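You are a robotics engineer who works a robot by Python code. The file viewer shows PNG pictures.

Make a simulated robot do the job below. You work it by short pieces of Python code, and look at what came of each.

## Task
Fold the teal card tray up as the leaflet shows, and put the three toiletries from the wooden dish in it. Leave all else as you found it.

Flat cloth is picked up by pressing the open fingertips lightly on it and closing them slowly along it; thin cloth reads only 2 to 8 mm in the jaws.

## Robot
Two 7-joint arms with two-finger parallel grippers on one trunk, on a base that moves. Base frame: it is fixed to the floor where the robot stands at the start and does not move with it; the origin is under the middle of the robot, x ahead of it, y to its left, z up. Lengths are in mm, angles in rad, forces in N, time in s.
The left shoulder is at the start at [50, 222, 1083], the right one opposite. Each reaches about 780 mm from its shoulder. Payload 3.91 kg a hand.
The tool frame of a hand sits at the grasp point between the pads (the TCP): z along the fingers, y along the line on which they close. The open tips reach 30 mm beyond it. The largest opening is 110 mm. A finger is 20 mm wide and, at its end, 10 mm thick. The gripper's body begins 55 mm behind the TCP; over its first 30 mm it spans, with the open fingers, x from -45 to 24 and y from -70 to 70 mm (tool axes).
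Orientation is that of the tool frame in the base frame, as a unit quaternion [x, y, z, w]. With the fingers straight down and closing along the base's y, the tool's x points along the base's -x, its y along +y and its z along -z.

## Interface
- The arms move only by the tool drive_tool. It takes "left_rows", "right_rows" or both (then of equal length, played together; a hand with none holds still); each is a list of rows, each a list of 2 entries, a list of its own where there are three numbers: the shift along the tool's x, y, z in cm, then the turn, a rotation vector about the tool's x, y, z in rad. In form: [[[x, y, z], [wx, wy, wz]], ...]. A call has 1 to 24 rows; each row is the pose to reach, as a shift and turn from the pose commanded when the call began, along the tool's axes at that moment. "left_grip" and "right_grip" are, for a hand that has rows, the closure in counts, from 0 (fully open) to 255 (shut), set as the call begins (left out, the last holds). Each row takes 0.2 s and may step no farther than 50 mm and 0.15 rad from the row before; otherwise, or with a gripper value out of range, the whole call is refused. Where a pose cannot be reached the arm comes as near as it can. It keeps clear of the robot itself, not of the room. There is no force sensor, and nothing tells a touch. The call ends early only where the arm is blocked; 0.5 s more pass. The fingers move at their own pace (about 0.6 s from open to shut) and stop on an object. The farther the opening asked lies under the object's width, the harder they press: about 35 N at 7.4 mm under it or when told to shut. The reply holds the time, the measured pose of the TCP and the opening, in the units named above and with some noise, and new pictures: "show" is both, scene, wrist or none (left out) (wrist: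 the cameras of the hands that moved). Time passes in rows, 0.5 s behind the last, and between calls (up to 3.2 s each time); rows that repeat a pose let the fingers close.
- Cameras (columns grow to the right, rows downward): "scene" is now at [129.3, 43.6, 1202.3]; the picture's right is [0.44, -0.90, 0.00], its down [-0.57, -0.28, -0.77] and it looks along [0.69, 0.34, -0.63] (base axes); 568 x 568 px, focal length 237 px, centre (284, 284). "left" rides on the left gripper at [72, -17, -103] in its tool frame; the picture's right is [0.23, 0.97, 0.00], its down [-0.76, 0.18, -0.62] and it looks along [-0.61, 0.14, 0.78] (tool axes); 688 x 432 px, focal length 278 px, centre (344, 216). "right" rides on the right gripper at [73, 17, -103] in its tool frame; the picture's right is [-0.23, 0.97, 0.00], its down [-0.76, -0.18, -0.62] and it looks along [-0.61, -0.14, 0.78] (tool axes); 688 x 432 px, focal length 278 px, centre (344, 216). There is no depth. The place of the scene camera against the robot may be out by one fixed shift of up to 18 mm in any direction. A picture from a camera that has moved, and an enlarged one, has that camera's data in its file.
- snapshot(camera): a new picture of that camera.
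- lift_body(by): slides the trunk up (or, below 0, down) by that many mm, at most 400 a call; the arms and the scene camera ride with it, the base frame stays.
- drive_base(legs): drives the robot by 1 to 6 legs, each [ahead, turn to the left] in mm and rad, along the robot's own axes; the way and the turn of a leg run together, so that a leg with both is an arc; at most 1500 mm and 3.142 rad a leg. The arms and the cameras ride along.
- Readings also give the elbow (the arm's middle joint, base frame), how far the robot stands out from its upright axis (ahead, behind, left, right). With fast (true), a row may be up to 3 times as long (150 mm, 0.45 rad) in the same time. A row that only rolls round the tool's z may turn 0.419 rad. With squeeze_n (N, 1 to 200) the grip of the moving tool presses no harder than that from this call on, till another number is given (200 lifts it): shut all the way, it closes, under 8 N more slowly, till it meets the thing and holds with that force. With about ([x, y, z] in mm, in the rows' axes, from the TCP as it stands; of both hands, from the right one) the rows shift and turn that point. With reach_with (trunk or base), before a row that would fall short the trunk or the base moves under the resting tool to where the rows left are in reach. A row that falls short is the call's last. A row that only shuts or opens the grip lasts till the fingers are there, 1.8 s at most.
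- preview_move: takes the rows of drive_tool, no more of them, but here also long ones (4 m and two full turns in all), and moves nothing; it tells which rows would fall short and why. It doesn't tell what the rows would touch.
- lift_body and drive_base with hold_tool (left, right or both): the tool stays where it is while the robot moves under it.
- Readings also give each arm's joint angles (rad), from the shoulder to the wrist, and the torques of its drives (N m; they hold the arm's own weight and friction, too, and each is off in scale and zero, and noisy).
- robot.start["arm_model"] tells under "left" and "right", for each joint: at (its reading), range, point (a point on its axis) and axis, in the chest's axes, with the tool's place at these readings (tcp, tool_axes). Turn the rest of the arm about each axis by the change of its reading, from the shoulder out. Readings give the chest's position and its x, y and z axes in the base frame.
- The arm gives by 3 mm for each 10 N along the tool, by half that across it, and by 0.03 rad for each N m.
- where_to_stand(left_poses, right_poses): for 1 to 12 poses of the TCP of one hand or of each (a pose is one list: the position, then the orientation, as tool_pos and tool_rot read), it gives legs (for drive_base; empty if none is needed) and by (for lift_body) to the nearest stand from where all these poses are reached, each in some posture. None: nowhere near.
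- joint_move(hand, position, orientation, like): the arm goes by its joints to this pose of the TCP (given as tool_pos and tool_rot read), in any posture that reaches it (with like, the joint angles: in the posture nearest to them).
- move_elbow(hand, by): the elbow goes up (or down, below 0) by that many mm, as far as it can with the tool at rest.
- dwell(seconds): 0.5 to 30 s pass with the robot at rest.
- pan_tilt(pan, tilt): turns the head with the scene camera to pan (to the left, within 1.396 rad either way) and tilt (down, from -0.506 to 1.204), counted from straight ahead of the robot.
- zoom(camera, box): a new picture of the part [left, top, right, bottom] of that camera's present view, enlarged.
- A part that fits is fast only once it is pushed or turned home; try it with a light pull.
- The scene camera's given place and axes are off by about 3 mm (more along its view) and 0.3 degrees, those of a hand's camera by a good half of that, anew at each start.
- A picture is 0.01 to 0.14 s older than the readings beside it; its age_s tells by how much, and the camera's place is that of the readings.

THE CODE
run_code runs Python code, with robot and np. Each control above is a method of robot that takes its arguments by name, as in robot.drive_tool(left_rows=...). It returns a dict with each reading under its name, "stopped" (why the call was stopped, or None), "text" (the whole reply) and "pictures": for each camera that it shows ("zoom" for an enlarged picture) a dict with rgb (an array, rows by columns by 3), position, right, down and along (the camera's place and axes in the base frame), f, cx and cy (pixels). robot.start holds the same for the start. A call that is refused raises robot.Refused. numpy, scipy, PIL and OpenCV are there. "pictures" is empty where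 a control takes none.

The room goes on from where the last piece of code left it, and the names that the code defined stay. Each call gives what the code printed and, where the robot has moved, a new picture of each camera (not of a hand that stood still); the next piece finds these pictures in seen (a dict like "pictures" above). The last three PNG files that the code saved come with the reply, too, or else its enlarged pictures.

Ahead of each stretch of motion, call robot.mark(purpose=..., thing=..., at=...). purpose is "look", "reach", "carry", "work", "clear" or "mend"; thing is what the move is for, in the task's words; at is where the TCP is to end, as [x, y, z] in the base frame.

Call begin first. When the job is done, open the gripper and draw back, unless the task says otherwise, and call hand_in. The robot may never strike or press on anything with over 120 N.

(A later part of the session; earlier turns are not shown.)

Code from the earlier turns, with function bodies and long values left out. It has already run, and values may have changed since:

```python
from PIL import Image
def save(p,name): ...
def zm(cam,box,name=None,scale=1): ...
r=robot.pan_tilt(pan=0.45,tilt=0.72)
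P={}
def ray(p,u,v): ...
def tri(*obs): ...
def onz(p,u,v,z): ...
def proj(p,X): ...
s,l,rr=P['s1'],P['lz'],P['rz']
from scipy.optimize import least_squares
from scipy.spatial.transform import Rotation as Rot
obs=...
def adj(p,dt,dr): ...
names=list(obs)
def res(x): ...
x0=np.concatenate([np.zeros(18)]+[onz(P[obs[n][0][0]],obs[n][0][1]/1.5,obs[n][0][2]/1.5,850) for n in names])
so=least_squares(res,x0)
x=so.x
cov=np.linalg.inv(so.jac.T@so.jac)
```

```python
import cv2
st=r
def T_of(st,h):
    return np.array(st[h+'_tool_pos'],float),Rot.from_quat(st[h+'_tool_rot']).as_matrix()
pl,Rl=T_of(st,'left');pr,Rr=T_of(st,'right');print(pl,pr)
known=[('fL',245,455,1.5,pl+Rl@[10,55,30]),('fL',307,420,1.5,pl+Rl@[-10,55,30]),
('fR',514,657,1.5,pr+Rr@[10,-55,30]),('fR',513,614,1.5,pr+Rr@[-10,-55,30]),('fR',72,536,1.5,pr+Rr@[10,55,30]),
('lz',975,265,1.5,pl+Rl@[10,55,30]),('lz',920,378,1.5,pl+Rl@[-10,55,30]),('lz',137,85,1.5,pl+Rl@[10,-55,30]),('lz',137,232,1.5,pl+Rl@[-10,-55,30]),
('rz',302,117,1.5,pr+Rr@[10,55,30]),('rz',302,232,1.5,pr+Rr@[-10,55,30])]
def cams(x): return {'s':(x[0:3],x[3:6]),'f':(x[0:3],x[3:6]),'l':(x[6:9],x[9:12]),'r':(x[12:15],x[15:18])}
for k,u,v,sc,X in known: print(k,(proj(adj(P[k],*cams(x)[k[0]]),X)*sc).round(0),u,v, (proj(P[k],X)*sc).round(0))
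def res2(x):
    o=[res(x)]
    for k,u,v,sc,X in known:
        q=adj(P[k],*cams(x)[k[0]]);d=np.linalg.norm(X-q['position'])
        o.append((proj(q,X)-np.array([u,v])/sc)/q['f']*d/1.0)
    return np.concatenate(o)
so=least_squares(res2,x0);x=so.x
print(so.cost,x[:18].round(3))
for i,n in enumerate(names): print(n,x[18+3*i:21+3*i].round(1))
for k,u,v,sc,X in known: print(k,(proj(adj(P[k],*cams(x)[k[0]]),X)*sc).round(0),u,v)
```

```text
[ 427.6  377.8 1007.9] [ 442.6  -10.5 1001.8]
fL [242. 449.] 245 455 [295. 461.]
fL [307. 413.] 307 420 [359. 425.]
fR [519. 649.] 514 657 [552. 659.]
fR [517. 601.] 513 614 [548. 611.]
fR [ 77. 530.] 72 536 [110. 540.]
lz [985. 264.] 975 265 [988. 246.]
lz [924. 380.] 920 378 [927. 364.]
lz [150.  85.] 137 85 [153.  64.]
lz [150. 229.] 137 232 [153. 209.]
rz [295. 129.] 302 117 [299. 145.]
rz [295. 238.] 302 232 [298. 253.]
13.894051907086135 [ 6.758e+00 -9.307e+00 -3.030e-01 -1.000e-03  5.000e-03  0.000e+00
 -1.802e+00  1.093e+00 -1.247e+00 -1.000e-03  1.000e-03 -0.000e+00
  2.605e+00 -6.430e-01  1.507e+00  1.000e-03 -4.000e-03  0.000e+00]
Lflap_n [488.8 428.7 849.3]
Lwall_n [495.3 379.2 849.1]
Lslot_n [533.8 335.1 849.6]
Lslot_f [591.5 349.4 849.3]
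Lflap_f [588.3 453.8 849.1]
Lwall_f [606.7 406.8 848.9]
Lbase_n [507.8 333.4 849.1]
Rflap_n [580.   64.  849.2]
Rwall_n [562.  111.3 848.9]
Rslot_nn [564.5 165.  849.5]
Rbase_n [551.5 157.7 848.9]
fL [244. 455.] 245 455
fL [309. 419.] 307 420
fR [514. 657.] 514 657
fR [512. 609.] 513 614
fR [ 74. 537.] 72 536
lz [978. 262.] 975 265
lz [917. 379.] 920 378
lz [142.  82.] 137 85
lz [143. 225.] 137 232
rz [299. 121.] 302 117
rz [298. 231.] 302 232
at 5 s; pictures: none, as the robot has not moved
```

```python
CAL={'scene':(x[0:3].copy(),x[3:6].copy()),'left':(x[6:9].copy(),x[9:12].copy()),'right':(x[12:15].copy(),x[15:18].copy())}
# hand camera corrections in tool frame
CALT={'left':(Rl.T@x[6:9],Rl.T@x[9:12]),'right':(Rr.T@x[12:15],Rr.T@x[15:18])}
def fix(p,cam,st=None):
    if cam=='scene': return adj(p,*CAL['scene'])
    _,R=T_of(st,cam)
    return adj(p,R@CALT[cam][0],R@CALT[cam][1])
def topview(p,O,U,V,ur,vr,z,k=2.5,grid=10):
    # picture: right = U, up = V
    us=np.arange(ur[0],ur[1],1/k);vs=np.arange(vr[1],vr[0],-1/k)
    uu,vv=np.meshgrid(us,vs)
    X=np.array([O[0],O[1],z])+uu[...,None]*np.array(U)+vv[...,None]*np.array(V)
    d=X-p['position'];w=d@p['along']
    mx=p['cx']+p['f']*(d@p['right'])/w-0.5;my=p['cy']+p['f']*(d@p['down'])/w-0.5
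    im=cv2.remap(p['rgb'],mx.astype('f4'),my.astype('f4'),cv2.INTER_CUBIC)
    if grid:
        for u in range(int(np.ceil(ur[0]/grid))*grid,int(ur[1]),grid):
            c=int(round((u-ur[0])*k));L=14 if u%50==0 else 6
            cv2.line(im,(c,0),(c,L),(255,255,0),1)
            if u%50==0: cv2.putText(im,str(u),(c-12,28),0,0.45,(255,255,0),1)
        for v in range(int(np.ceil(vr[0]/grid))*grid,int(vr[1]),grid):
            c=int(round((vr[1]-v)*k));L=14 if v%50==0 else 6
            cv2.line(im,(0,c),(L,c),(255,255,0),1)
            if v%50==0: cv2.putText(im,str(v),(16,c+4),0,0.45,(255,255,0),1)
    return im
pts={n:x[18+3*i:21+3*i] for i,n in enumerate(names)}
U=pts['Rflap_n']-pts['Lflap_n'];U[2]=0;U/=np.linalg.norm(U);V=np.cross([0,0,1],U)
O=(pts['Lbase_n']+pts['Rbase_n'])/2;print(O,U,V,np.degrees(np.arctan2(V[1],V[0])))
for n in names: print(n,((pts[n]-O)@U).round(1),((pts[n]-O)@V).round(1))
q=fix(P['s1'],'scene')
Image.fromarray(topview(q,O,U,V,(-260,260),(-130,380),849,k=2.4)).save('a.png')
for nm,u,v in [('Lear_tip_near',711,298),('Lear_tip_far',762,219),('Lear top',947,190),('Lback top',1117,199),('Lear root',1028,348)]:
    X=onz(fix(P['sL'],'scene'),u/2,v/2,849.2);print(nm,X,((X-O)@U).round(1),((X-O)@V).round(1))
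for nm,u,v in [('Rear_tip_near',615,348),('Rear_tip_far',621,266),('Rear top',457,195),('Rback top',275,166),('Rear root',244,328),('Rwall far',599,370),('Rspine far',627,388),('Rflap far',964,436),('tab',981,487),('tab',982,565),('slot',200,387),('slot',228,390),('slot',211,486),('slot',151,637),('slot',180,640),('slot',161,750)]:
    X=onz(fix(P['sR'],'scene'),u/2,v/2,849.2);print(nm,X,((X-O)@U).round(1),((X-O)@V).round(1))
for nm,u,v in [('tcorner',0,470),('tedge',1136,815),('tedge',300,580),('tleft far',486,58),('tfar',1100,150)]:
    print(nm,onz(q,u/2,v/2,847.5))
```

```text
[529.62053848 245.51864122 848.99111834] [ 0.2426565  -0.97011227  0.        ] [ 0.97011227  0.2426565  -0.        ] 14.04338251643596
Lflap_n -187.6 4.8
Lwall_n -138.0 -0.9
Lslot_n -85.9 25.8
Lslot_f -85.8 85.3
Lflap_f -187.8 107.5
Lwall_f -137.8 113.9
Lbase_n -90.5 0.1
Rflap_n 188.3 4.8
Rwall_n 138.1 -1.2
Rslot_nn 86.6 14.2
Rbase_n 90.5 -0.1
Lear_tip_near [609.6 409.  849.2] -139.2 117.3
Lear_tip_far [632.6 415.1 849.2] -139.5 141.1
Lear top [652.5 394.2 849.2] -114.4 155.3
Lback top [661.5 368.9 849.2] -87.7 157.9
Lear root [617.9 358.7 849.2] -88.4 113.1
Rear_tip_near [678.8 137.7 849.2] 140.8 118.6
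Rear_tip_far [700.  143.  849.2] 140.8 140.4
Rear top [708.5 170.3 849.2] 116.4 155.3
Rback top [704.7 197.2 849.2] 89.4 158.1
Rear root [661.1 186.5 849.2] 89.2 113.2
Rwall far [672.4 138.2 849.2] 138.8 112.5
Rspine far [669.7 133.4 849.2] 142.8 108.7
Rflap far [678.2  88.5 849.2] 188.4 106.0
tab [667.1  83.6 849.2] 190.4 94.1
tab [649.2  79.4 849.2] 190.2 75.7
slot [644.3 187.  849.2] 84.6 97.1
slot [645.3 183.2 849.2] 88.5 97.1
slot [622.4 177.4 849.2] 88.6 73.5
slot [586.9 172.8 849.2] 84.4 37.9
slot [587.9 169.2 849.2] 88.2 38.0
slot [565.2 163.3 849.2] 88.4 14.6
tcorner [477.1 447.8 847.5]
tedge [487.3   7.  847.5]
tedge [471.1 301.9 847.5]
tleft far [942.2 474.4 847.5]
tfar [970.2 109.1 847.5]
at 5 s; pictures: a.png
```

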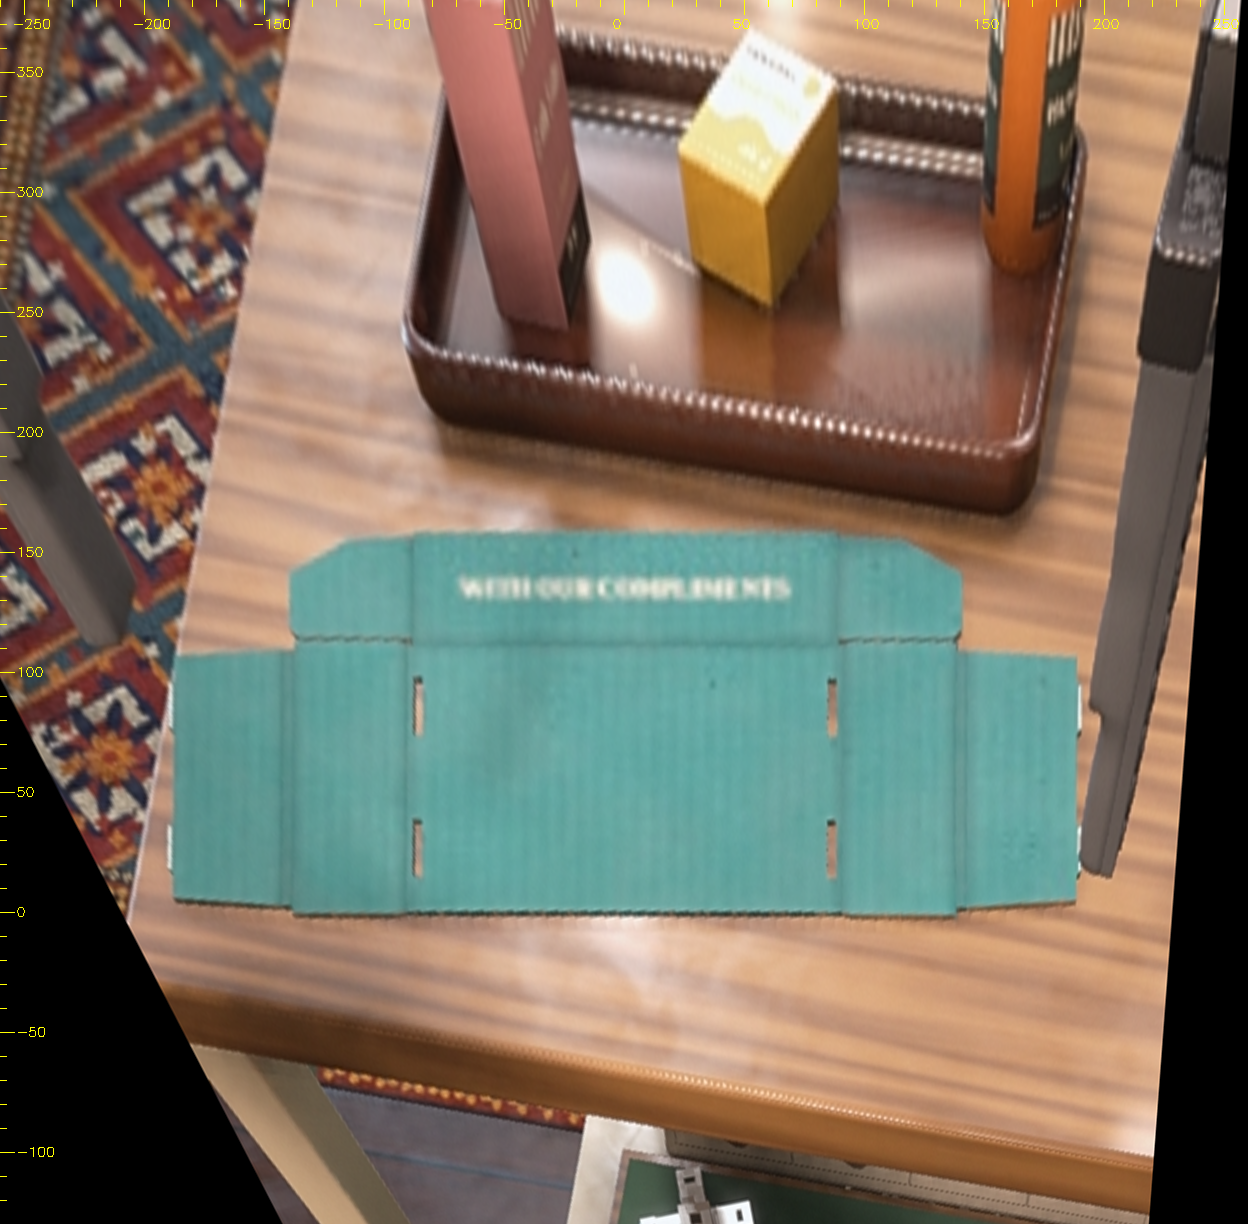

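```python
ql=fix(P['lz'],'left',st);qr=fix(P['rz'],'right',st)
for u,v in [(816,130),(560,97),(300,55),(0,12)]: print('top edge L',onz(ql,u/1.5,v/1.5,846))
for u,v in [(0,160),(300,72),(480,22)]: print('top edge R',onz(qr,u/1.5,v/1.5,846))
for z in (825,815): print('bottom',z,onz(ql,800/1.5,90/1.5,z),onz(ql,300/1.5,10/1.5,z),onz(q,1136/2,875/2,z),onz(q,0/2,556/2,z))
qf=fix(P['fR'],'scene')
print('leaflet',onz(qf,497/1.5,406/1.5,848),onz(qf,540/1.5,665/1.5,848),onz(qf,850/1.5,735/1.5,848))
# overlay hand boxes
def box_edges(lo,hi):
    c=np.array([[a,b,d] for a in(lo[0],hi[0]) for b in(lo[1],hi[1]) for d in(lo[2],hi[2])],float)
    return [(c[i],c[j]) for i in range(8) for j in range(i) if np.sum(c[i]!=c[j])==1]
def draw(p,segs,sc=2,col=(255,255,0),im=None):
    if im is None: im=cv2.resize(p['rgb'],None,fx=sc,fy=sc,interpolation=cv2.INTER_CUBIC)
    for a,b in segs:
        if (a-p['position'])@p['along']<5 or (b-p['position'])@p['along']<5: continue
        A=proj(p,a)*sc;B=proj(p,b)*sc
        cv2.line(im,tuple(int(round(t*16-8)) for t in A),tuple(int(round(t*16-8)) for t in B),col,1,cv2.LINE_AA,4)
    return im
pa=fix(zm('scene',[345,80,545,310]),'scene');pb=fix(zm('scene',[90,90,250,250]),'scene')
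B=[((-20,-65,-75),(20,65,-55)),((-30,-72,-112),(30,72,-75))]
im1=draw(pa,[(pr+Rr@a,pr+Rr@b) for bx in B+[((55,-5,-135),(100,40,-90))] for a,b in box_edges(*bx)])
im2=draw(pb,[(pl+Rl@a,pl+Rl@b) for bx in B+[((55,-40,-135),(100,5,-90))] for a,b in box_edges(*bx)])
Image.fromarray(im1).save('a.png');Image.fromarray(im2).save('b.png')
```

```text
top edge L [454.1 447.  846. ]
top edge L [460.3 383.3 846. ]
top edge L [464.3 320.8 846. ]
top edge L [469.9 252.1 846. ]
top edge R [483.4 -10.8 846. ]
top edge R [476.6  81.8 846. ]
top edge R [473.7 132.  846. ]
bottom 825 [452.5 445.7 825. ] [461.4 316.6 825. ] [484.4   0.9 825. ] [453.7 434.5 825. ]
bottom 815 [455.9 448.7 815. ] [465.1 315.  815. ] [493.7   0.  815. ] [462.3 445.3 815. ]
leaflet [ 787.4 -116.4  848. ] [ 594.7 -128.3  848. ] [ 603.3 -229.   848. ]
at 5 s; pictures: a.png, b.png
```

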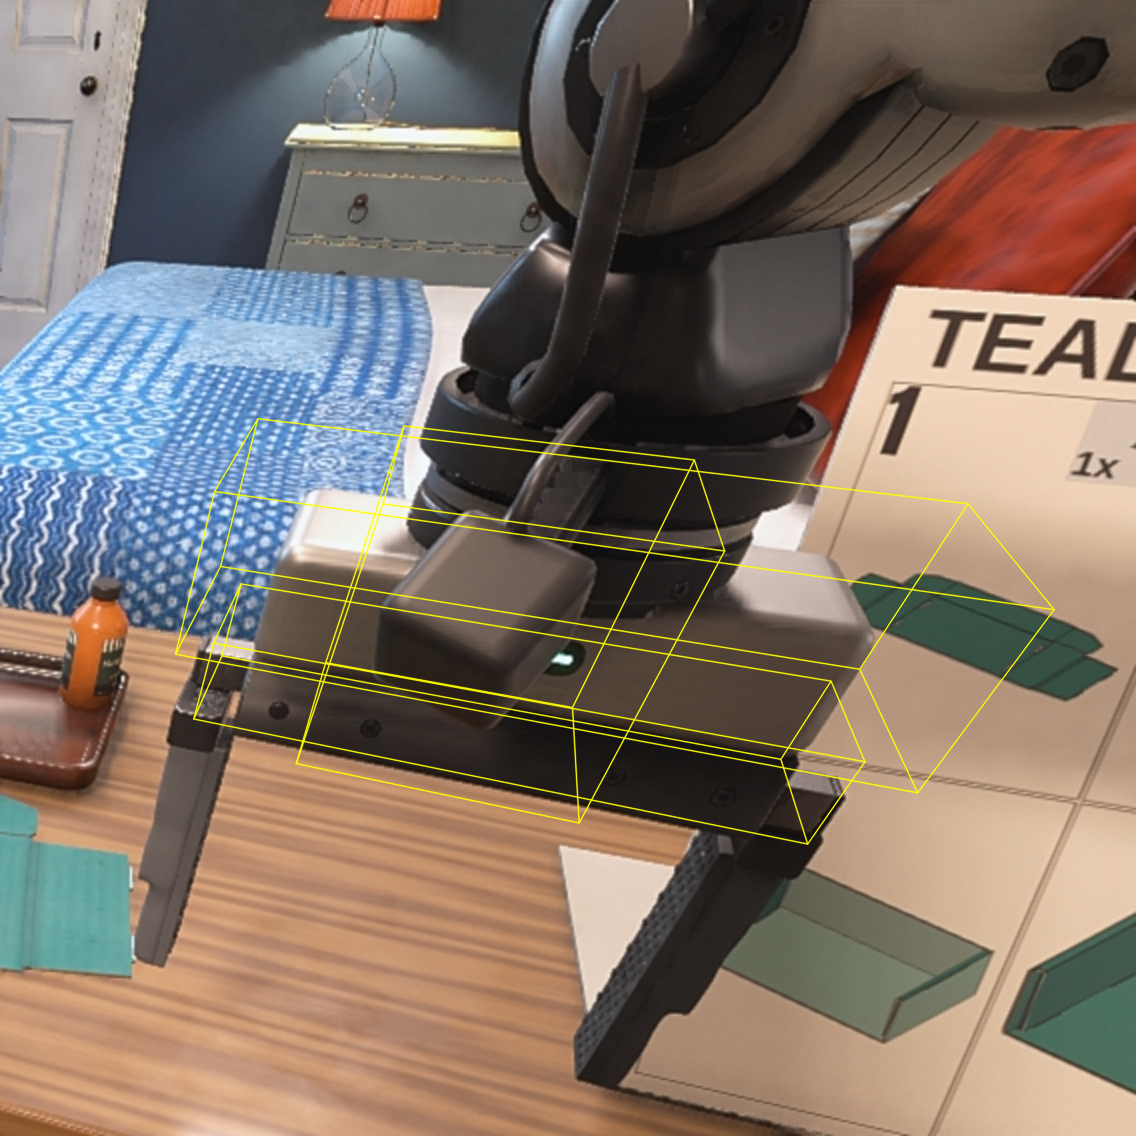

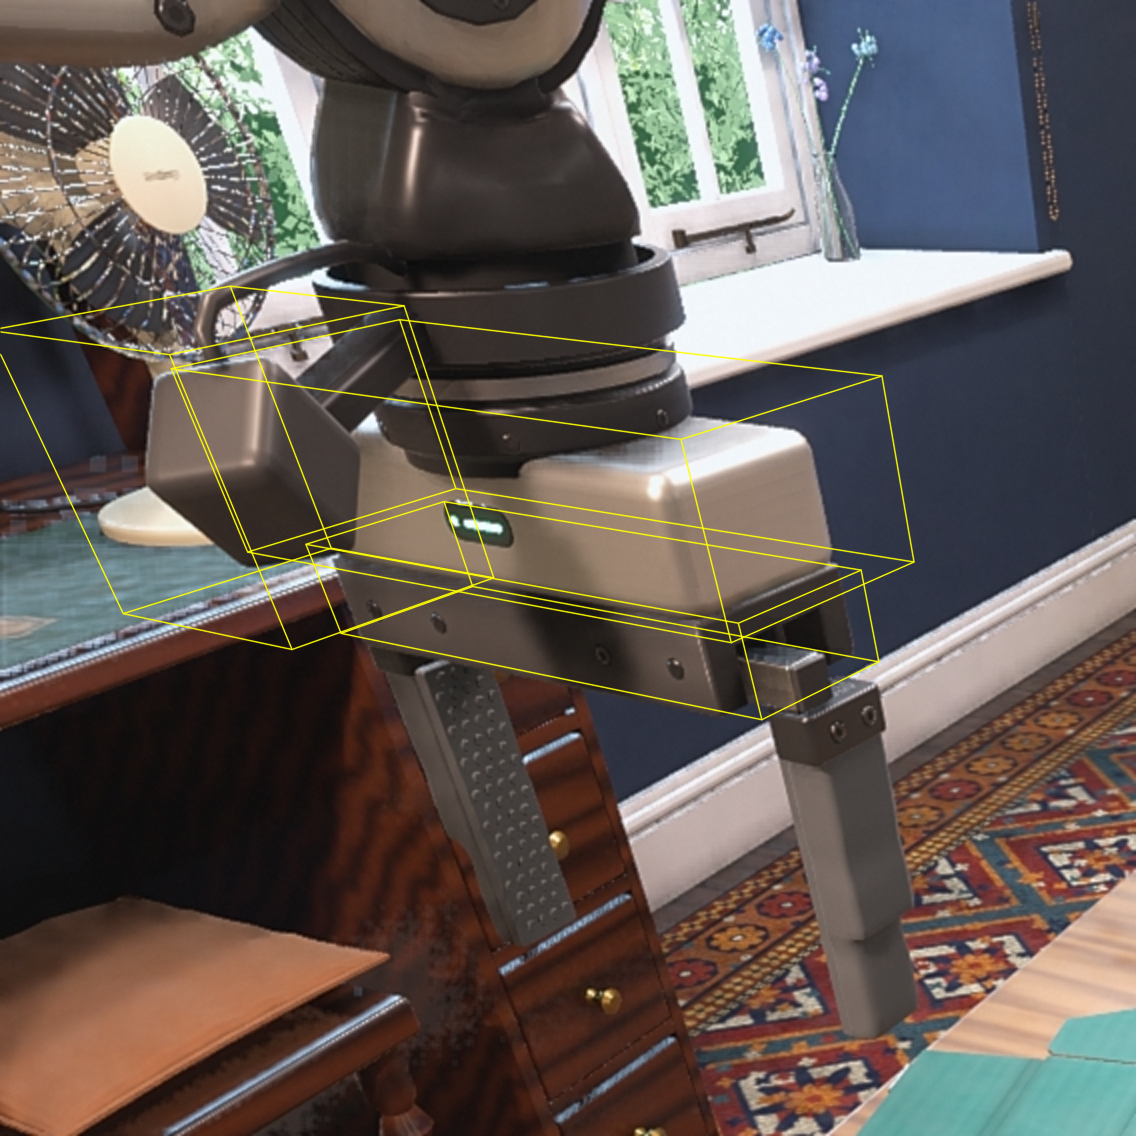

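```python
from scipy.spatial.transform import Slerp
from scipy.interpolate import PchipInterpolator
AM=robot.start['arm_model']
def fk(h,q,chest=np.array([0,0.6,1082.6])):
    m=AM[h];R=np.eye(3);t=np.zeros(3);pts=[]
    for i in range(7):
        a=np.array(m['axis'][i]);p=np.array(m['point'][i]);pts.append(R@p+t+chest)
        Ri=Rot.from_rotvec(a/np.linalg.norm(a)*(q[i]-m['at'][i])).as_matrix()
        t=t+R@(p-Ri@p);R=R@Ri
    return R@np.array(m['tcp'])+t+chest,R@np.array(m['tool_axes']).T,pts
def ik(h,p,R,q0,w=0.3):
    lo,hi=np.array(AM[h]['range']).T
    q0=np.clip(q0,lo+0.021,hi-0.021)
    def f(q):
        a,b,_=fk(h,q)
        return np.concatenate([a-p,200*Rot.from_matrix(b@R.T).as_rotvec(),w*(q-q0),0.6*((q-(lo+hi)/2)/((hi-lo)/2))**5])
    s=least_squares(f,q0,bounds=(lo+0.02,hi-0.02));return s.x,np.linalg.norm(s.fun[:6])
def frame(z,x=None,y=None):
    z=np.array(z,float);z/=np.linalg.norm(z)
    if x is not None:
        x=np.array(x,float);x-=z*(x@z);x/=np.linalg.norm(x);y=np.cross(z,x)
    else:
        y=np.array(y,float);y-=z*(y@z);y/=np.linalg.norm(y);x=np.cross(y,z)
    return np.column_stack([x,y,z])
W=np.array([0,0,1.])
CMD={'left':(np.array([427.6,377.8,1007.9]),Rl.copy()),'right':(np.array([442.3,-10.9,1001.2]),Rot.from_quat([0,1,0,0]).as_matrix())}
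def rows_of(h,poses):
    p0,R0=CMD[h]
    return [[(R0.T@(p-p0)/10).tolist(),Rot.from_matrix(R0.T@R).as_rotvec().tolist()] for p,R in poses]
def lerp(a,b,s):
    return (a[0]+(b[0]-a[0])*s, a[1]@Rot.from_rotvec(Rot.from_matrix(a[1].T@b[1]).as_rotvec()*s).as_matrix())
def seg(a,b,step=35,ang=0.13,n=None):
    if n is None:
        n=max(1,int(np.ceil(max(np.linalg.norm(b[0]-a[0])/step,Rot.from_matrix(a[1].T@b[1]).magnitude()/ang))))
    return [lerp(a,b,(i+1)/n) for i in range(n)]
def path(a,*ways,step=35,ang=0.13):
    out=[]
    for b in ways: out+=seg(a,b,step,ang);a=b
    return out
def pad(ps,n): return ps+[ps[-1]]*(n-len(ps))
LAST=[r]
def go(left=None,right=None,lg=None,rg=None,show=None,**kw):
    n=max(len(left or []),len(right or []));a=dict(kw)
    if left: left=pad(left,n);a['left_rows']=rows_of('left',left)
    if right: right=pad(right,n);a['right_rows']=rows_of('right',right)
    if lg is not None:a['left_grip']=int(lg)
    if rg is not None:a['right_grip']=int(rg)
    if show:a['show']=show
    o=robot.drive_tool(**a);LAST[0]=o
    for h,ps in(('left',left),('right',right)):
        if ps:
            CMD[h]=(ps[-1][0].copy(),ps[-1][1].copy())
            p,R=T_of(o,h)
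            print(h,'t',o['t'],'pos',p,'err',(p-CMD[h][0]).round(1),'rot err',Rot.from_matrix(R@CMD[h][1].T).as_rotvec().round(3),'w',o[h+'_gripper_width'],'q',o[h+'_joint angles'])
    if o['stopped']: print('STOPPED',o['stopped'],o['text'])
    return o
def cnt(w): return int(round(255*(1-w/110)))
def prev(left=None,right=None):
    n=max(len(left or []),len(right or []));a={}
    if left:a['left_rows']=rows_of('left',pad(left,n))
    if right:a['right_rows']=rows_of('right',pad(right,n))
    o=robot.preview_move(**a);print(o['text']);return o
def simq(h,poses,q,verbose=True):
    for p,R in poses:
        q,e=ik(h,p,R,q)
    if verbose: print(h,'q',q.round(2),'e',round(e,1),'elbow',fk(h,q)[2][3].round(0))
    return q
O0=np.array([O[0],O[1],849.2])
O1=O0-108*V+80*U;print('O1',O1,'edge x',480-0.06*O1[1])
qL=np.array(r['left_joint angles']);qR=np.array(r['right_joint angles'])
print(fk('right',qR)[0],fk('left',qL)[0])
Rdn=frame(-W,x=-V)
pressA=(O0+85*V+30*W,Rdn);pressB=(O1+85*V+30*W,Rdn)
q1=simq('left',path(CMD['left'],pressA),qL);q1=simq('left',path(pressA,pressB),q1)
for sgn in(1,-1):
    Rh=frame(V,y=sgn*W)
    hold=(O1+10*V,Rh);pre=(O1-50*V,Rh)
    q2=simq('right',path(CMD['right'],pre,hold),qR)
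    prev(right=[pre,hold])
    for tl in(20,30):
        Rt=Rot.from_rotvec(U*np.radians(tl)).as_matrix()
        simq('right',path(hold,(np.array([430,150,930.]),Rt@Rh)),q2)
```

```text
O1 [444.26093325 141.7027571  849.2       ] edge x 471.497834573945
[ 442.23318761   -9.71170504 1001.31643704] [ 427.92323553  378.24884367 1008.59148146]
left q [-1.13  2.55  0.74  1.25  2.12 -1.02  0.65] e 54.8 elbow [ 286.  379. 1177.]
left q [-1.13  2.55  0.91  1.59  1.94 -1.06  1.05] e 39.3 elbow [ 286.  377. 1180.]
right q [ 1.68 -0.38 -2.35  1.62 -2.84  1.56  0.82] e 34.4 elbow [ 321.  -98. 1098.]
right hand would fall short: row 1, 2 (row 1: joint 2, 5 at its end (1 is at the shoulder); short by 24.0 mm and 0.209 rad; another posture of the arm reaches the last pose; with reach_with the robot looks for a place from which the rows are in reach)
right q [ 1.88 -0.38 -2.26  1.79 -2.84  1.78  0.85] e 66.1 elbow [ 312.  -96. 1152.]
right q [ 1.9  -0.38 -2.28  1.81 -2.84  1.84  0.89] e 94.7 elbow [ 310.  -97. 1158.]
right q [ 1.68 -0.38 -2.35  1.62 -2.84  1.56 -2.32] e 34.4 elbow [ 321.  -98. 1098.]
right hand would fall short: row 1, 2 (row 1: joint 2, 5 at its end (1 is at the shoulder); short by 17.0 mm and 0.175 rad; another posture of the arm reaches the last pose; with reach_with the robot looks for a place from which the rows are in reach)
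right q [ 1.88 -0.38 -2.26  1.79 -2.84  1.78 -2.29] e 66.0 elbow [ 312.  -96. 1153.]
right q [ 1.9  -0.38 -2.28  1.81 -2.84  1.84 -2.25] e 94.7 elbow [ 310.  -97. 1158.]
at 5 s; pictures: scene
```

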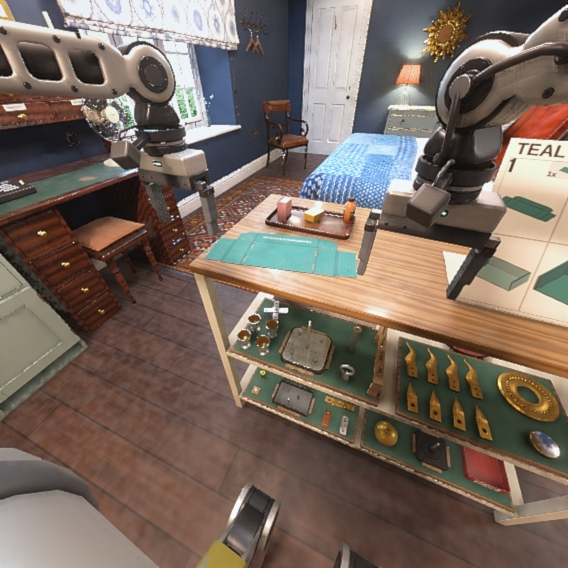

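```python
rng=np.random.default_rng(0)
def margin(h,q):
    lo,hi=np.array(AM[h]['range']).T
    return np.minimum(q-lo,hi-q).min()
def allik(h,p,R,n=30,show=8):
    lo,hi=np.array(AM[h]['range']).T;S=[]
    for i in range(n):
        q,e=ik(h,p,R,rng.uniform(lo,hi),w=0.02)
        if e<1 and not any(np.abs(q-s).max()<0.25 for s in S): S.append(q)
    S.sort(key=lambda q:-margin(h,q))
    for q in S[:show]: print('  ',q.round(2),'m',margin(h,q).round(2),'elbow',fk(h,q)[2][3].round(0))
    if not S: print('   none')
    return S
O1=np.array([421,130,849.2])
pressB=(O1+85*V+30*W,Rdn)
print('pressA');SA=allik('left',*pressA)
print('pressB');allik('left',*pressB)
for sgn in(1,-1):
    print('hold right',sgn);allik('right',O1+10*V,frame(V,y=sgn*W))
    print('hold left',sgn);allik('left',O1+10*V,frame(V,y=sgn*W))
```

```text
pressA
   [ 1.59  0.42 -1.7   0.7   1.68 -1.51  0.52] m 0.5 elbow [ 330.  326. 1086.]
   [ 1.59  0.42 -1.69  0.7  -1.47  1.51 -2.62] m 0.38 elbow [ 330.  326. 1085.]
   [ 1.66 -0.25  1.92  0.7  -1.88 -1.43 -0.17] m 0.15 elbow [ 343.  168. 1103.]
   [ 1.61 -0.26  1.75  0.7   1.42  1.49  2.96] m 0.04 elbow [ 343.  165. 1090.]
pressB
   [ 1.68  0.56 -1.78  1.48 -1.47  1.43 -1.99] m 0.57 elbow [ 312.  363. 1107.]
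   [ 1.67  0.56 -1.76  1.48  1.66 -1.44  1.15] m 0.56 elbow [ 312.  364. 1104.]
hold right 1
   [ 0.4  -0.04 -1.28  1.62  2.05  1.1  -0.22] m 0.36 elbow [ 172. -190.  812.]
   [ 1.21 -0.13 -2.07  1.62 -0.37 -1.67 -2.74] m 0.27 elbow [ 320. -165.  970.]
   [ 0.15 -0.16 -1.03  1.62 -1.28 -0.83  2.79] m 0.21 elbow [ 103. -158.  796.]
hold left 1
   [-0.04  0.28 -0.75  2.07 -1.25 -1.09 -0.3 ] m 0.45 elbow [ 52. 292. 792.]
   [-0.26 -0.01 -0.49  2.07  1.75  0.73  2.72] m 0.28 elbow [ -8. 209. 790.]
   [ 0.85  0.58 -1.74  2.07  2.38  1.85 -2.98] m 0.03 elbow [244. 369. 909.]
hold right -1
   [ 0.54 -0.01 -1.41  1.62 -0.99 -1.22 -0.14] m 0.39 elbow [ 206. -199.  829.]
   [ 0.14 -0.16 -1.02  1.62  1.85  0.82  2.79] m 0.21 elbow [ 101. -157.  796.]
hold left -1
   [-0.1   0.22 -0.69  2.07  1.86  1.01 -0.33] m 0.45 elbow [ 37. 276. 789.]
   [-0.25 -0.01 -0.5   2.07 -1.39 -0.73  2.72] m 0.28 elbow [ -8. 211. 790.]
   [ 0.92  0.57 -1.81  2.07 -0.71 -1.89 -2.93] m 0.07 elbow [256. 366. 921.]
at 5 s; pictures: none, as the robot has not moved
```

```python
HANDPTS=np.array([[sx*10,sy*66,30] for sx in(-1,1) for sy in(-1,1)]+[[sx*22,sy*70,z] for sx in(-1,1) for sy in(-1,1) for z in(-55,-101)]+[[95,sy*32,z] for sy in(-1,1) for z in(-95,-130)],float)
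def simj(h,qa,qb):
    for s in np.linspace(0,1,11):
        p,R,pts=fk(h,qa+(qb-qa)*s);H=p+HANDPTS@R.T
        print('  ',p.round(0),'dir',R[:,2].round(2),'minz',H[:,2].min().round(0),'maxx',H[:,0].max().round(0),'elbow',pts[3].round(0),'wrist',pts[5].round(0))
preA=(O0+85*V+90*W,Rdn)
qa,e=ik('left',*preA,np.array([1.59,0.42,-1.7,0.7,1.68,-1.51,0.52]));print(qa,e);simj('left',qL,qa)
for sgn,q0 in((1,[0.4,-0.04,-1.28,1.62,2.05,1.1,-0.22]),(-1,[0.54,-0.01,-1.41,1.62,-0.99,-1.22,-0.14])):
    qb,e=ik('right',O1-45*V+[0,0,0],frame(V,y=sgn*W),np.array(q0));print(sgn,qb.round(2),e);simj('right',qR,qb)
def trayframe(o,head,pitch,roll=0):
    h=np.radians(head);v=np.array([np.cos(h),np.sin(h),0]);u=np.cross(v,W)
    return (np.array(o,float),np.column_stack([u,v,W])@Rot.from_euler('XY',[pitch,roll],degrees=True).as_matrix())
def fpose(T,tip,a=0,b=0,yaw=0):
    # fingertip centre at tip (tray frame); a: fingers lean to point toward -v, b: toward +u
    R=Rot.from_euler('XYZ',[-a,-b,yaw],degrees=True).as_matrix()@frame([0,0,-1],x=[0,-1,0])
    R=T[1]@R
    return (T[0]+T[1]@np.array(tip,float)-30*R[:,2],R)
def hpose(T,sgn=1,v=10): return (T[0]+T[1]@np.array([0,v,0.]),T[1]@frame([0,1,0],y=[0,0,sgn]))
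keys=[((0,165,-22),45),((0,90,25),45),((125,135,15),10),((70,80,15),10),((-125,135,15),10),((-70,80,15),10),((-125,100,-18),50),((125,100,-18),50),((85,100,35),50),((100,55,85),0),((70,55,10),0),((-100,55,85),0),((-70,55,10),0)]
for T in (trayframe((410,120,890),14,30),trayframe((400,100,890),25,30)):
    print('T');q=qa
    for tip,a in keys:
        q,e=ik('left',*fpose(T,tip,a),q,w=0.1);print(tip,q.round(2),round(e,1),margin('left',q).round(2))
    for sgn,q0 in((1,[0.4,-0.04,-1.28,1.62,2.05,1.1,-0.22]),(-1,[0.54,-0.01,-1.41,1.62,-0.99,-1.22,-0.14])):
        q,e=ik('right',*hpose(T,sgn),np.array(q0),w=0.1);print('hold',q.round(2),round(e,1),fk('right',q)[2][3].round(0),fk('right',q)[2][5].round(0))
```

```text
[ 1.70773147  0.40566652 -1.73615934  0.67759525  1.73599845 -1.59952521
  0.50888826] 0.0008267547361583981
   [ 428.  378. 1009.] dir [ 0. -0. -1.] minz 979.0 maxx 450.0 elbow [ 154.  468. 1217.] wrist [ 428.  378. 1199.]
   [ 408.  464. 1006.] dir [ 0.07 -0.07 -0.99] minz 970.0 maxx 444.0 elbow [ 107.  495. 1190.] wrist [ 395.  478. 1195.]
   [384. 521. 975.] dir [ 0.11 -0.18 -0.98] minz 931.0 maxx 429.0 elbow [  77.  513. 1147.] wrist [ 362.  555. 1160.]
   [372. 542. 922.] dir [ 0.14 -0.3  -0.94] minz 872.0 maxx 422.0 elbow [  68.  520. 1097.] wrist [ 346.  600. 1101.]
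   [380. 529. 865.] dir [ 0.13 -0.42 -0.9 ] minz 810.0 maxx 434.0 elbow [  83.  517. 1047.] wrist [ 356.  610. 1036.]
   [408. 489. 819.] dir [ 0.08 -0.52 -0.85] minz 761.0 maxx 464.0 elbow [ 117.  504. 1009.] wrist [392. 588. 981.]
   [447. 433. 794.] dir [ 0.01 -0.56 -0.83] minz 736.0 maxx 506.0 elbow [166. 481. 989.] wrist [446. 540. 951.]
   [491. 374. 793.] dir [-0.08 -0.53 -0.84] minz 736.0 maxx 554.0 elbow [220. 450. 991.] wrist [505. 475. 953.]
   [534. 323. 816.] dir [-0.13 -0.43 -0.9 ] minz 764.0 maxx 596.0 elbow [ 271.  412. 1016.] wrist [558. 404. 986.]
   [575. 287. 864.] dir [-0.11 -0.24 -0.96] minz 820.0 maxx 628.0 elbow [ 309.  369. 1060.] wrist [ 595.  333. 1047.]
   [612. 266. 939.] dir [ 0. -0. -1.] minz 909.0 maxx 650.0 elbow [ 329.  322. 1118.] wrist [ 612.  266. 1129.]
1 [ 0.28  0.01 -1.33  1.77  1.97  1.16 -0.27] 0.00032082599047008226
   [ 442.  -10. 1001.] dir [ 0.  0. -1.] minz 971.0 maxx 464.0 elbow [ 277. -231. 1276.] wrist [ 442.  -10. 1191.]
   [360.  44. 954.] dir [-0.41  0.18 -0.89] minz 917.0 maxx 437.0 elbow [ 310. -228. 1228.] wrist [ 438.   10. 1124.]
   [283.  90. 950.] dir [-0.73  0.33 -0.6 ] minz 921.0 maxx 399.0 elbow [ 334. -225. 1174.] wrist [ 422.   27. 1064.]
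   [229. 124. 978.] dir [-0.89  0.43 -0.18] minz 943.0 maxx 357.0 elbow [ 346. -222. 1116.] wrist [ 398.   43. 1012.]
   [ 209.  145. 1020.] dir [-0.84  0.47  0.27] minz 937.0 maxx 372.0 elbow [ 347. -219. 1057.] wrist [369.  55. 970.]
   [ 223.  155. 1059.] dir [-0.6   0.47  0.65] minz 939.0 maxx 380.0 elbow [ 336. -216.  999.] wrist [337.  65. 936.]
   [ 263.  156. 1076.] dir [-0.22  0.44  0.87] minz 940.0 maxx 387.0 elbow [ 314. -214.  945.] wrist [305.  73. 910.]
   [ 315.  149. 1061.] dir [0.22 0.38 0.9 ] minz 901.0 maxx 379.0 elbow [ 282. -211.  895.] wrist [274.  77. 890.]
   [ 361.  138. 1013.] dir [0.61 0.32 0.73] minz 853.0 maxx 431.0 elbow [ 241. -209.  854.] wrist [245.  79. 874.]
   [385. 128. 938.] dir [0.88 0.27 0.4 ] minz 824.0 maxx 443.0 elbow [ 192. -207.  821.] wrist [218.  77. 861.]
   [377. 119. 849.] dir [0.97 0.24 0.  ] minz 779.0 maxx 409.0 elbow [ 138. -206.  798.] wrist [193.  73. 849.]
-1 [ 0.41  0.04 -1.45  1.77 -1.09 -1.28 -0.21] 0.0003081451295452569
   [ 442.  -10. 1001.] dir [ 0.  0. -1.] minz 971.0 maxx 464.0 elbow [ 277. -231. 1276.] wrist [ 442.  -10. 1191.]
   [430.  52. 942.] dir [-0.05  0.24 -0.97] minz 897.0 maxx 466.0 elbow [ 309. -228. 1231.] wrist [ 439.    7. 1127.]
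   [406. 114. 902.] dir [-0.1   0.48 -0.87] minz 846.0 maxx 460.0 elbow [ 332. -226. 1181.] wrist [ 425.   22. 1068.]
   [378. 169. 883.] dir [-0.14  0.7  -0.7 ] minz 822.0 maxx 449.0 elbow [ 345. -224. 1127.] wrist [ 404.   36. 1016.]
   [354. 213. 881.] dir [-0.12  0.87 -0.48] minz 828.0 maxx 434.0 elbow [ 348. -222. 1072.] wrist [376.  48. 973.]
   [340. 242. 892.] dir [-0.03  0.97 -0.24] minz 857.0 maxx 416.0 elbow [ 341. -220. 1017.] wrist [345.  57. 937.]
   [340. 253. 906.] dir [ 0.14  0.99 -0.02] minz 882.0 maxx 410.0 elbow [ 324. -218.  964.] wrist [313.  65. 909.]
   [351. 245. 914.] dir [0.37 0.92 0.14] minz 852.0 maxx 423.0 elbow [ 297. -217.  916.] wrist [281.  70. 888.]
   [367. 218. 909.] dir [0.62 0.76 0.2 ] minz 824.0 maxx 431.0 elbow [ 262. -215.  873.] wrist [250.  73. 871.]
   [380. 174. 887.] dir [0.84 0.53 0.14] minz 799.0 maxx 428.0 elbow [ 220. -214.  837.] wrist [221.  74. 859.]
   [377. 119. 849.] dir [0.97 0.24 0.  ] minz 779.0 maxx 409.0 elbow [ 171. -212.  810.] wrist [193.  73. 849.]
T
(0, 165, -22) [ 1.81  0.18 -1.92  0.57  2.11 -1.82  0.63] 0.0 0.18
(0, 90, 25) [ 1.94  0.46 -1.89  1.29  2.15 -1.66  1.02] 0.0 0.34
(125, 135, 15) [ 1.94  0.18 -1.8   1.34  1.62 -1.44  1.38] 0.0 0.57
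(70, 80, 15) [ 1.95  0.39 -1.81  1.74  1.55 -1.43  1.58] 0.0 0.58
(-125, 135, 15) [ 1.99  0.98 -1.78  1.89  1.52 -1.49  1.13] 0.0 0.52
(-70, 80, 15) [ 1.96  0.87 -1.79  2.05  1.48 -1.47  1.41] 0.0 0.47
(-125, 100, -18) [ 1.9   0.69 -1.98  1.23  2.11 -1.74  0.73] 0.0 0.27
(125, 100, -18) [ 1.67 -0.23 -1.73  0.17  1.99 -1.91  0.69] 0.2 0.1
(85, 100, 35) [ 1.87  0.12 -1.86  0.85  2.25 -1.79  0.96] 0.0 0.22
(100, 55, 85) [ 2.16  0.25 -1.83  1.89  1.58 -1.44  1.85] 0.0 0.56
(70, 55, 10) [ 1.95  0.37 -1.86  1.94  1.33 -1.43  1.83] 0.0 0.58
(-100, 55, 85) [ 2.19  1.02 -1.81  2.38  1.48 -1.55  1.57] 0.0 0.14
(-70, 55, 10) [ 1.92  0.9  -1.82  2.27  1.23 -1.47  1.63] 0.0 0.25
hold [ 0.5  -0.01 -1.41  1.45  1.49  1.21  0.24] 0.0 [ 196. -198.  823.] [259.  82. 800.]
hold [ 0.54 -0.01 -1.46  1.45 -1.6  -1.25  0.24] 0.0 [ 205. -200.  829.] [259.  82. 800.]
T
(0, 165, -22) [ 1.85  0.34 -1.89  0.87  2.12 -1.74  0.93] 0.0 0.27
(0, 90, 25) [ 1.92  0.52 -1.84  1.4   2.14 -1.62  1.28] 0.0 0.39
(125, 135, 15) [ 1.95  0.14 -1.83  1.26  1.64 -1.48  1.53] 0.0 0.53
(70, 80, 15) [ 1.98  0.32 -1.85  1.68  1.6  -1.46  1.76] 0.0 0.55
(-125, 135, 15) [ 2.08  0.99 -1.85  2.04  1.54 -1.55  1.45] 0.0 0.46
(-70, 80, 15) [ 2.04  0.8  -1.86  2.12  1.53 -1.5   1.72] 0.0 0.4
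(-125, 100, -18) [ 1.91  0.84 -1.92  1.48  2.1  -1.68  1.04] 0.0 0.33
(125, 100, -18) [ 1.69 -0.11 -1.76  0.36  2.08 -1.82  0.94] 0.0 0.18
(85, 100, 35) [ 1.86  0.18 -1.81  0.91  2.23 -1.74  1.18] 0.0 0.27
(100, 55, 85) [ 2.18  0.13 -1.87  1.75  1.66 -1.49  1.98] 0.0 0.52
(70, 55, 10) [ 1.99  0.26 -1.9   1.84  1.42 -1.47  2.  ] 0.0 0.54
(-100, 55, 85) [ 2.31  0.82 -1.88  2.41  1.59 -1.57  1.94] 0.0 0.1
(-70, 55, 10) [ 2.03  0.75 -1.92  2.3   1.31 -1.53  1.97] 0.0 0.21
hold [ 0.5   0.15 -1.41  1.61  1.45  1.05  0.37] 0.0 [ 194. -246.  823.] [259.  34. 800.]
hold [ 0.57  0.16 -1.49  1.61 -1.62 -1.12  0.36] 0.0 [ 211. -249.  833.] [259.  34. 800.]
at 5 s; pictures: none, as the robot has not moved
```

```python
def jm(h,pose,like):
    o=robot.joint_move(hand=h,position=pose[0].tolist(),orientation=Rot.from_matrix(pose[1]).as_quat().tolist(),like=list(map(float,like)))
    LAST[0]=o;CMD[h]=(pose[0].copy(),pose[1].copy());p,R=T_of(o,h)
    print(h,o['t'],p,(p-pose[0]).round(1),Rot.from_matrix(R@pose[1].T).as_rotvec().round(3),o[h+'_joint angles'],o['stopped'],o['chest position']);return o
Rh=frame(V,y=-W)
preH=(O1-50*V+[0,0,45],Rh)
qb,e=ik('right',*preH,np.array([0.5,0.04,-1.45,1.77,-1.09,-1.28,-0.21]));print(qb,e)
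robot.mark(purpose='reach',thing='teal card tray',at=preH[0].tolist())
o=jm('right',preH,qb)
wp=(np.array([530,290,1015.]),Rdn)
qa,e=ik('left',*wp,np.array([1.9,0.6,-1.8,1.2,1.8,-1.6,0.8]));print(qa,e)
robot.mark(purpose='reach',thing='teal card tray',at=wp[0].tolist())
o=jm('left',wp,qa)
```

```text
[ 0.42324431  0.00994469 -1.40772399  1.89222051 -1.03195068 -1.32645469
 -0.36105464] 0.00045120435458702627
right 9.5 [371.4 117.  895.4] [-1.1 -0.9  1.2] [0.003 0.003 0.002] [1.491, -0.26, -2.185, 1.902, -0.058, -1.953, 0.578] None [0.2, -0.2, 1079.7]
[ 1.99965989  0.72254276 -1.8844051   1.24009462  1.87789284 -1.65419471
  0.72497041] 0.0008362807070752667
left 14.9 [ 530.9  290.3 1015.3] [0.9 0.3 0.3] [0.002 0.002 0.004] [1.95, 0.733, -1.803, 1.237, 1.827, -1.689, 0.737] None [0.4, 1.1, 1083.7]
at 15 s; pictures: scene, right, left
```

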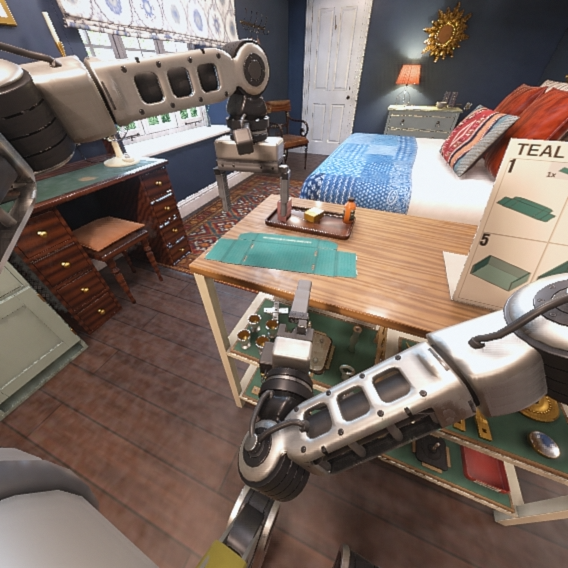

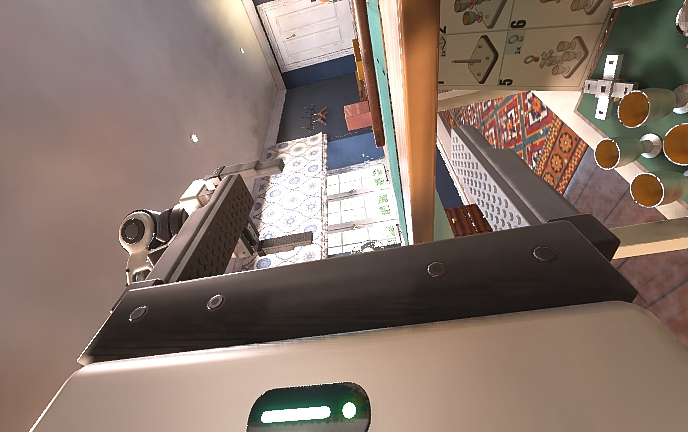

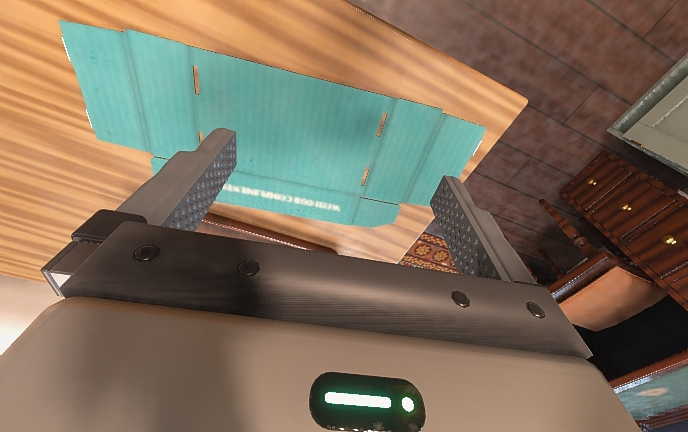

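```python
st=robot.snapshot(camera='left');print(st['text'])
st=LAST[0]
def snap(cam,box=None):
    o=robot.snapshot(camera=cam) if box is None else robot.zoom(camera=cam,box=[int(b) for b in box])
    p=o['pictures'][cam if box is None else 'zoom']
    return fix(p,cam,o if 'left_tool_pos' in o else LAST[0])
def blank_polys(bw=0,eL=0,eR=0,wL=0,wR=0,fL=(0,0),fR=(0,0)):
    # tray frame polygons (top face), angles in degrees
    rx=lambda a:Rot.from_euler('x',a,degrees=True).as_matrix()
    ry=lambda a:Rot.from_euler('y',a,degrees=True).as_matrix()
    A=lambda l:np.array(l,float)
    D={'base':A([[-90.7,0,0],[90.7,0,0],[90.7,112,0],[-90.7,112,0]])}
    hb=A([0,112,0]);Rb=rx(bw)
    D['back']=hb+A([[-88.5,0,0],[88.5,0,0],[88.5,46,0],[-88.5,46,0]])@Rb.T
    for s,n,e,w,f in((-1,'L',eL,wL,fL),(1,'R',eR,wR,fR)):
        m=A([s,1,1])
        ear=A([[0,2,0],[48,2,0],[51.5,6,0],[51.5,29,0],[27,43.5,0],[0,44.5,0]])@ry(-e).T+[88.5,0,0]
        D['ear'+n]=(hb+ear@Rb.T)*m
        h0=A([90.7,0,0]);R0=ry(-w);D['wall'+n]=(h0+A([[0,0,0],[4,-1,0],[47.4,-1,0],[47.4,113,0],[4,113,0],[0,112,0]])@R0.T)*m
        h1=h0+R0@[47.4,0,0];R1=ry(-w-f[0]);D['spine'+n]=(h1+A([[0,3,0],[4.8,3,0],[4.8,109,0],[0,109,0]])@R1.T)*m
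        h2=h1+R1@[4.8,0,0];R2=ry(-w-f[0]-f[1]);D['flap'+n]=(h2+A([[0,3,0],[45.2,4.8,0],[45.2,107,0],[0,109,0]])@R2.T)*m
        for i,(a,b) in enumerate(((14.4,37.8),(73.6,97))):
            D['slot%s%d'%(n,i)]=A([[84.4,a,0],[88.3,a,0],[88.3,b,0],[84.4,b,0]])*m
    return D
def segs_of(T,D):
    S=[]
    for k,pl_ in D.items():
        w=T[0]+pl_@T[1].T;S+=[(w[i],w[(i+1)%len(w)]) for i in range(len(w))]
    return S
T0=(O0,np.column_stack([U,V,W]))
pL=snap('left',[40,0,500,260]);pR=snap('right',[300,0,460,260])
Image.fromarray(draw(pL,segs_of(T0,blank_polys()),col=(255,0,0))).save('a.png')
Image.fromarray(draw(pR,segs_of(T0,blank_polys()),col=(255,0,0))).save('b.png')
print(pR['position'])
```

```text
taken
[286.70140932  25.25539652 878.84722989]
at 15 s; pictures: a.png, b.png
```

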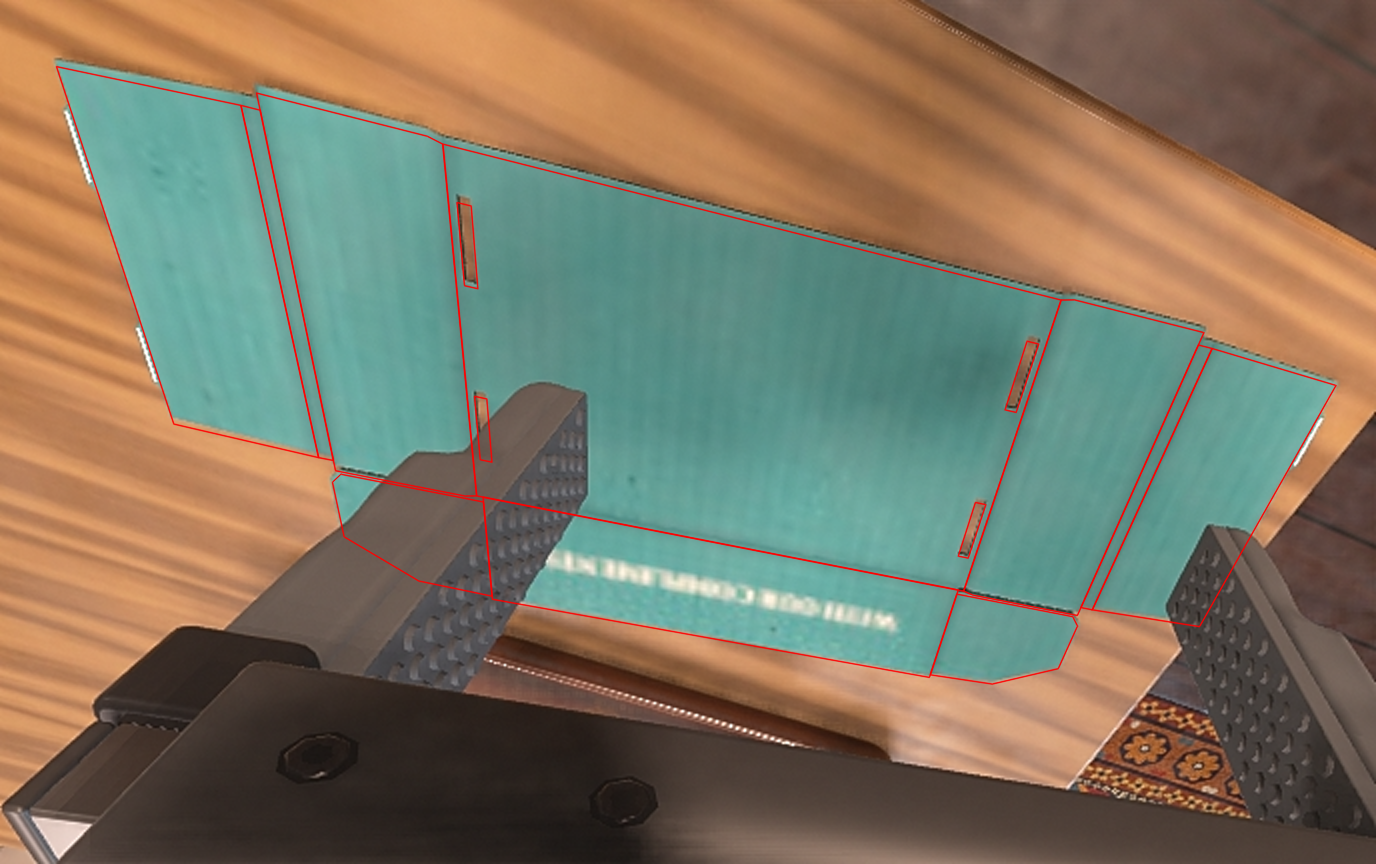

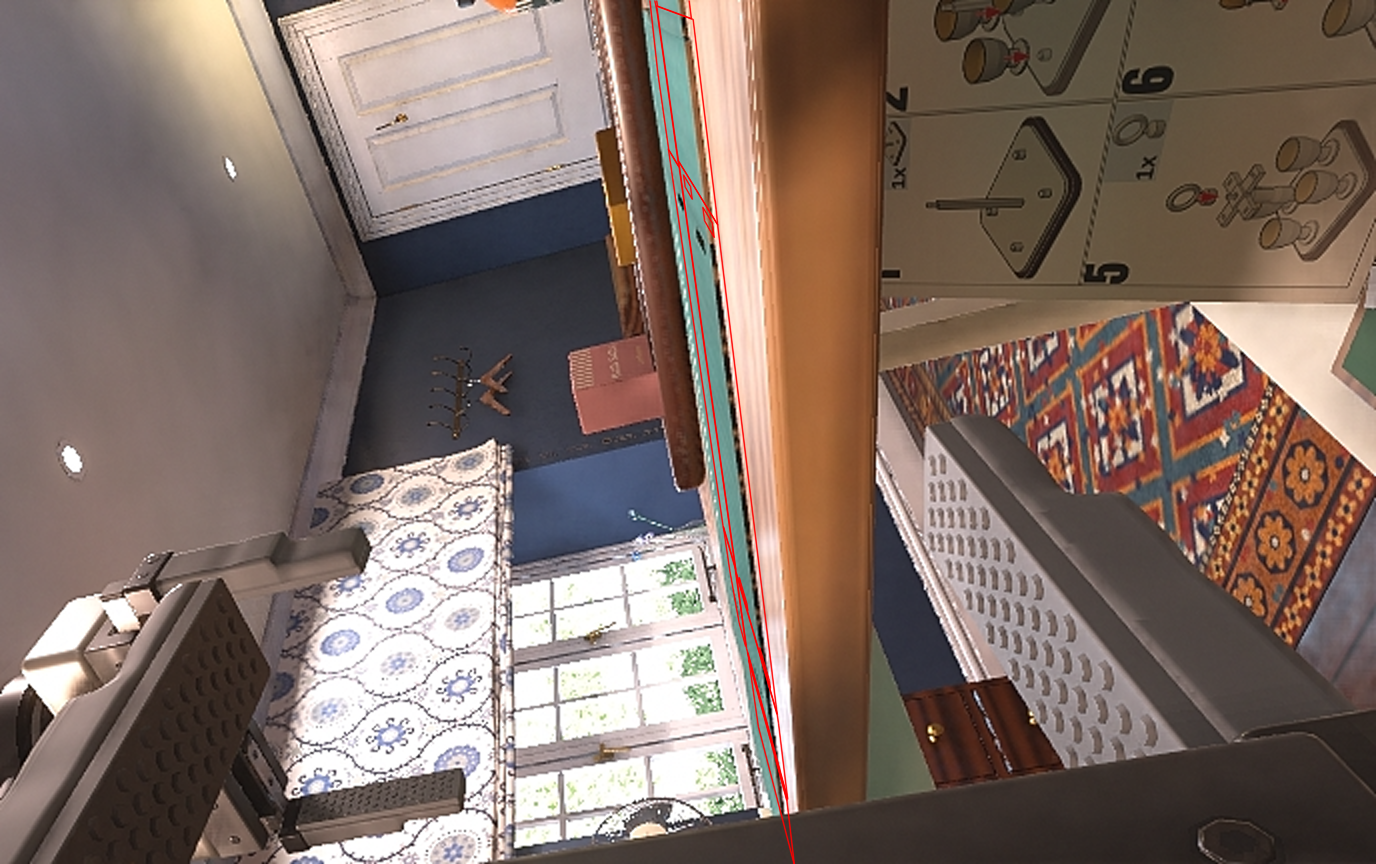

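```python
O0=np.array([O0[0],O0[1],851.]);O1[2]=851
pA=O0+85*V
L=path(CMD['left'],(pA+[0,0,30+25],Rdn),step=35)+[(pA+[0,0,30+z],Rdn) for z in(12,5,1,-1,-2.5)]
Rr_=seg(CMD['right'],(O1-50*V-[0,0,0.5],Rh),n=5)
prev(left=L,right=Rr_)
robot.mark(purpose='reach',thing='teal card tray',at=L[-1][0].tolist())
o=go(left=L,right=Rr_,rg=cnt(40));print(o['left_joint torques'],o['right_elbow'],o['chest position'])
```

```text
every row is in reach
left t 17.0 pos [612.  266.1 882.5] err [-0.1 -0.   4. ] rot err [0.    0.    0.004] w 110.1 q [1.627, 0.41, -1.805, 0.689, 1.768, -1.478, 0.513]
right t 17.0 pos [371.4 118.3 850.7] err [-1.1  0.4  0.2] rot err [0.001 0.001 0.002] w 40.4 q [1.285, -0.215, -2.215, 1.782, -0.258, -1.906, 0.51]
[11.9, 0.36, 2.12, -0.81, -0.04, 0.09, 0.01] [321.8, -143.2, 992.5] [-0.1, 0.9, 1083.6]
at 17 s; pictures: scene, right, left
```

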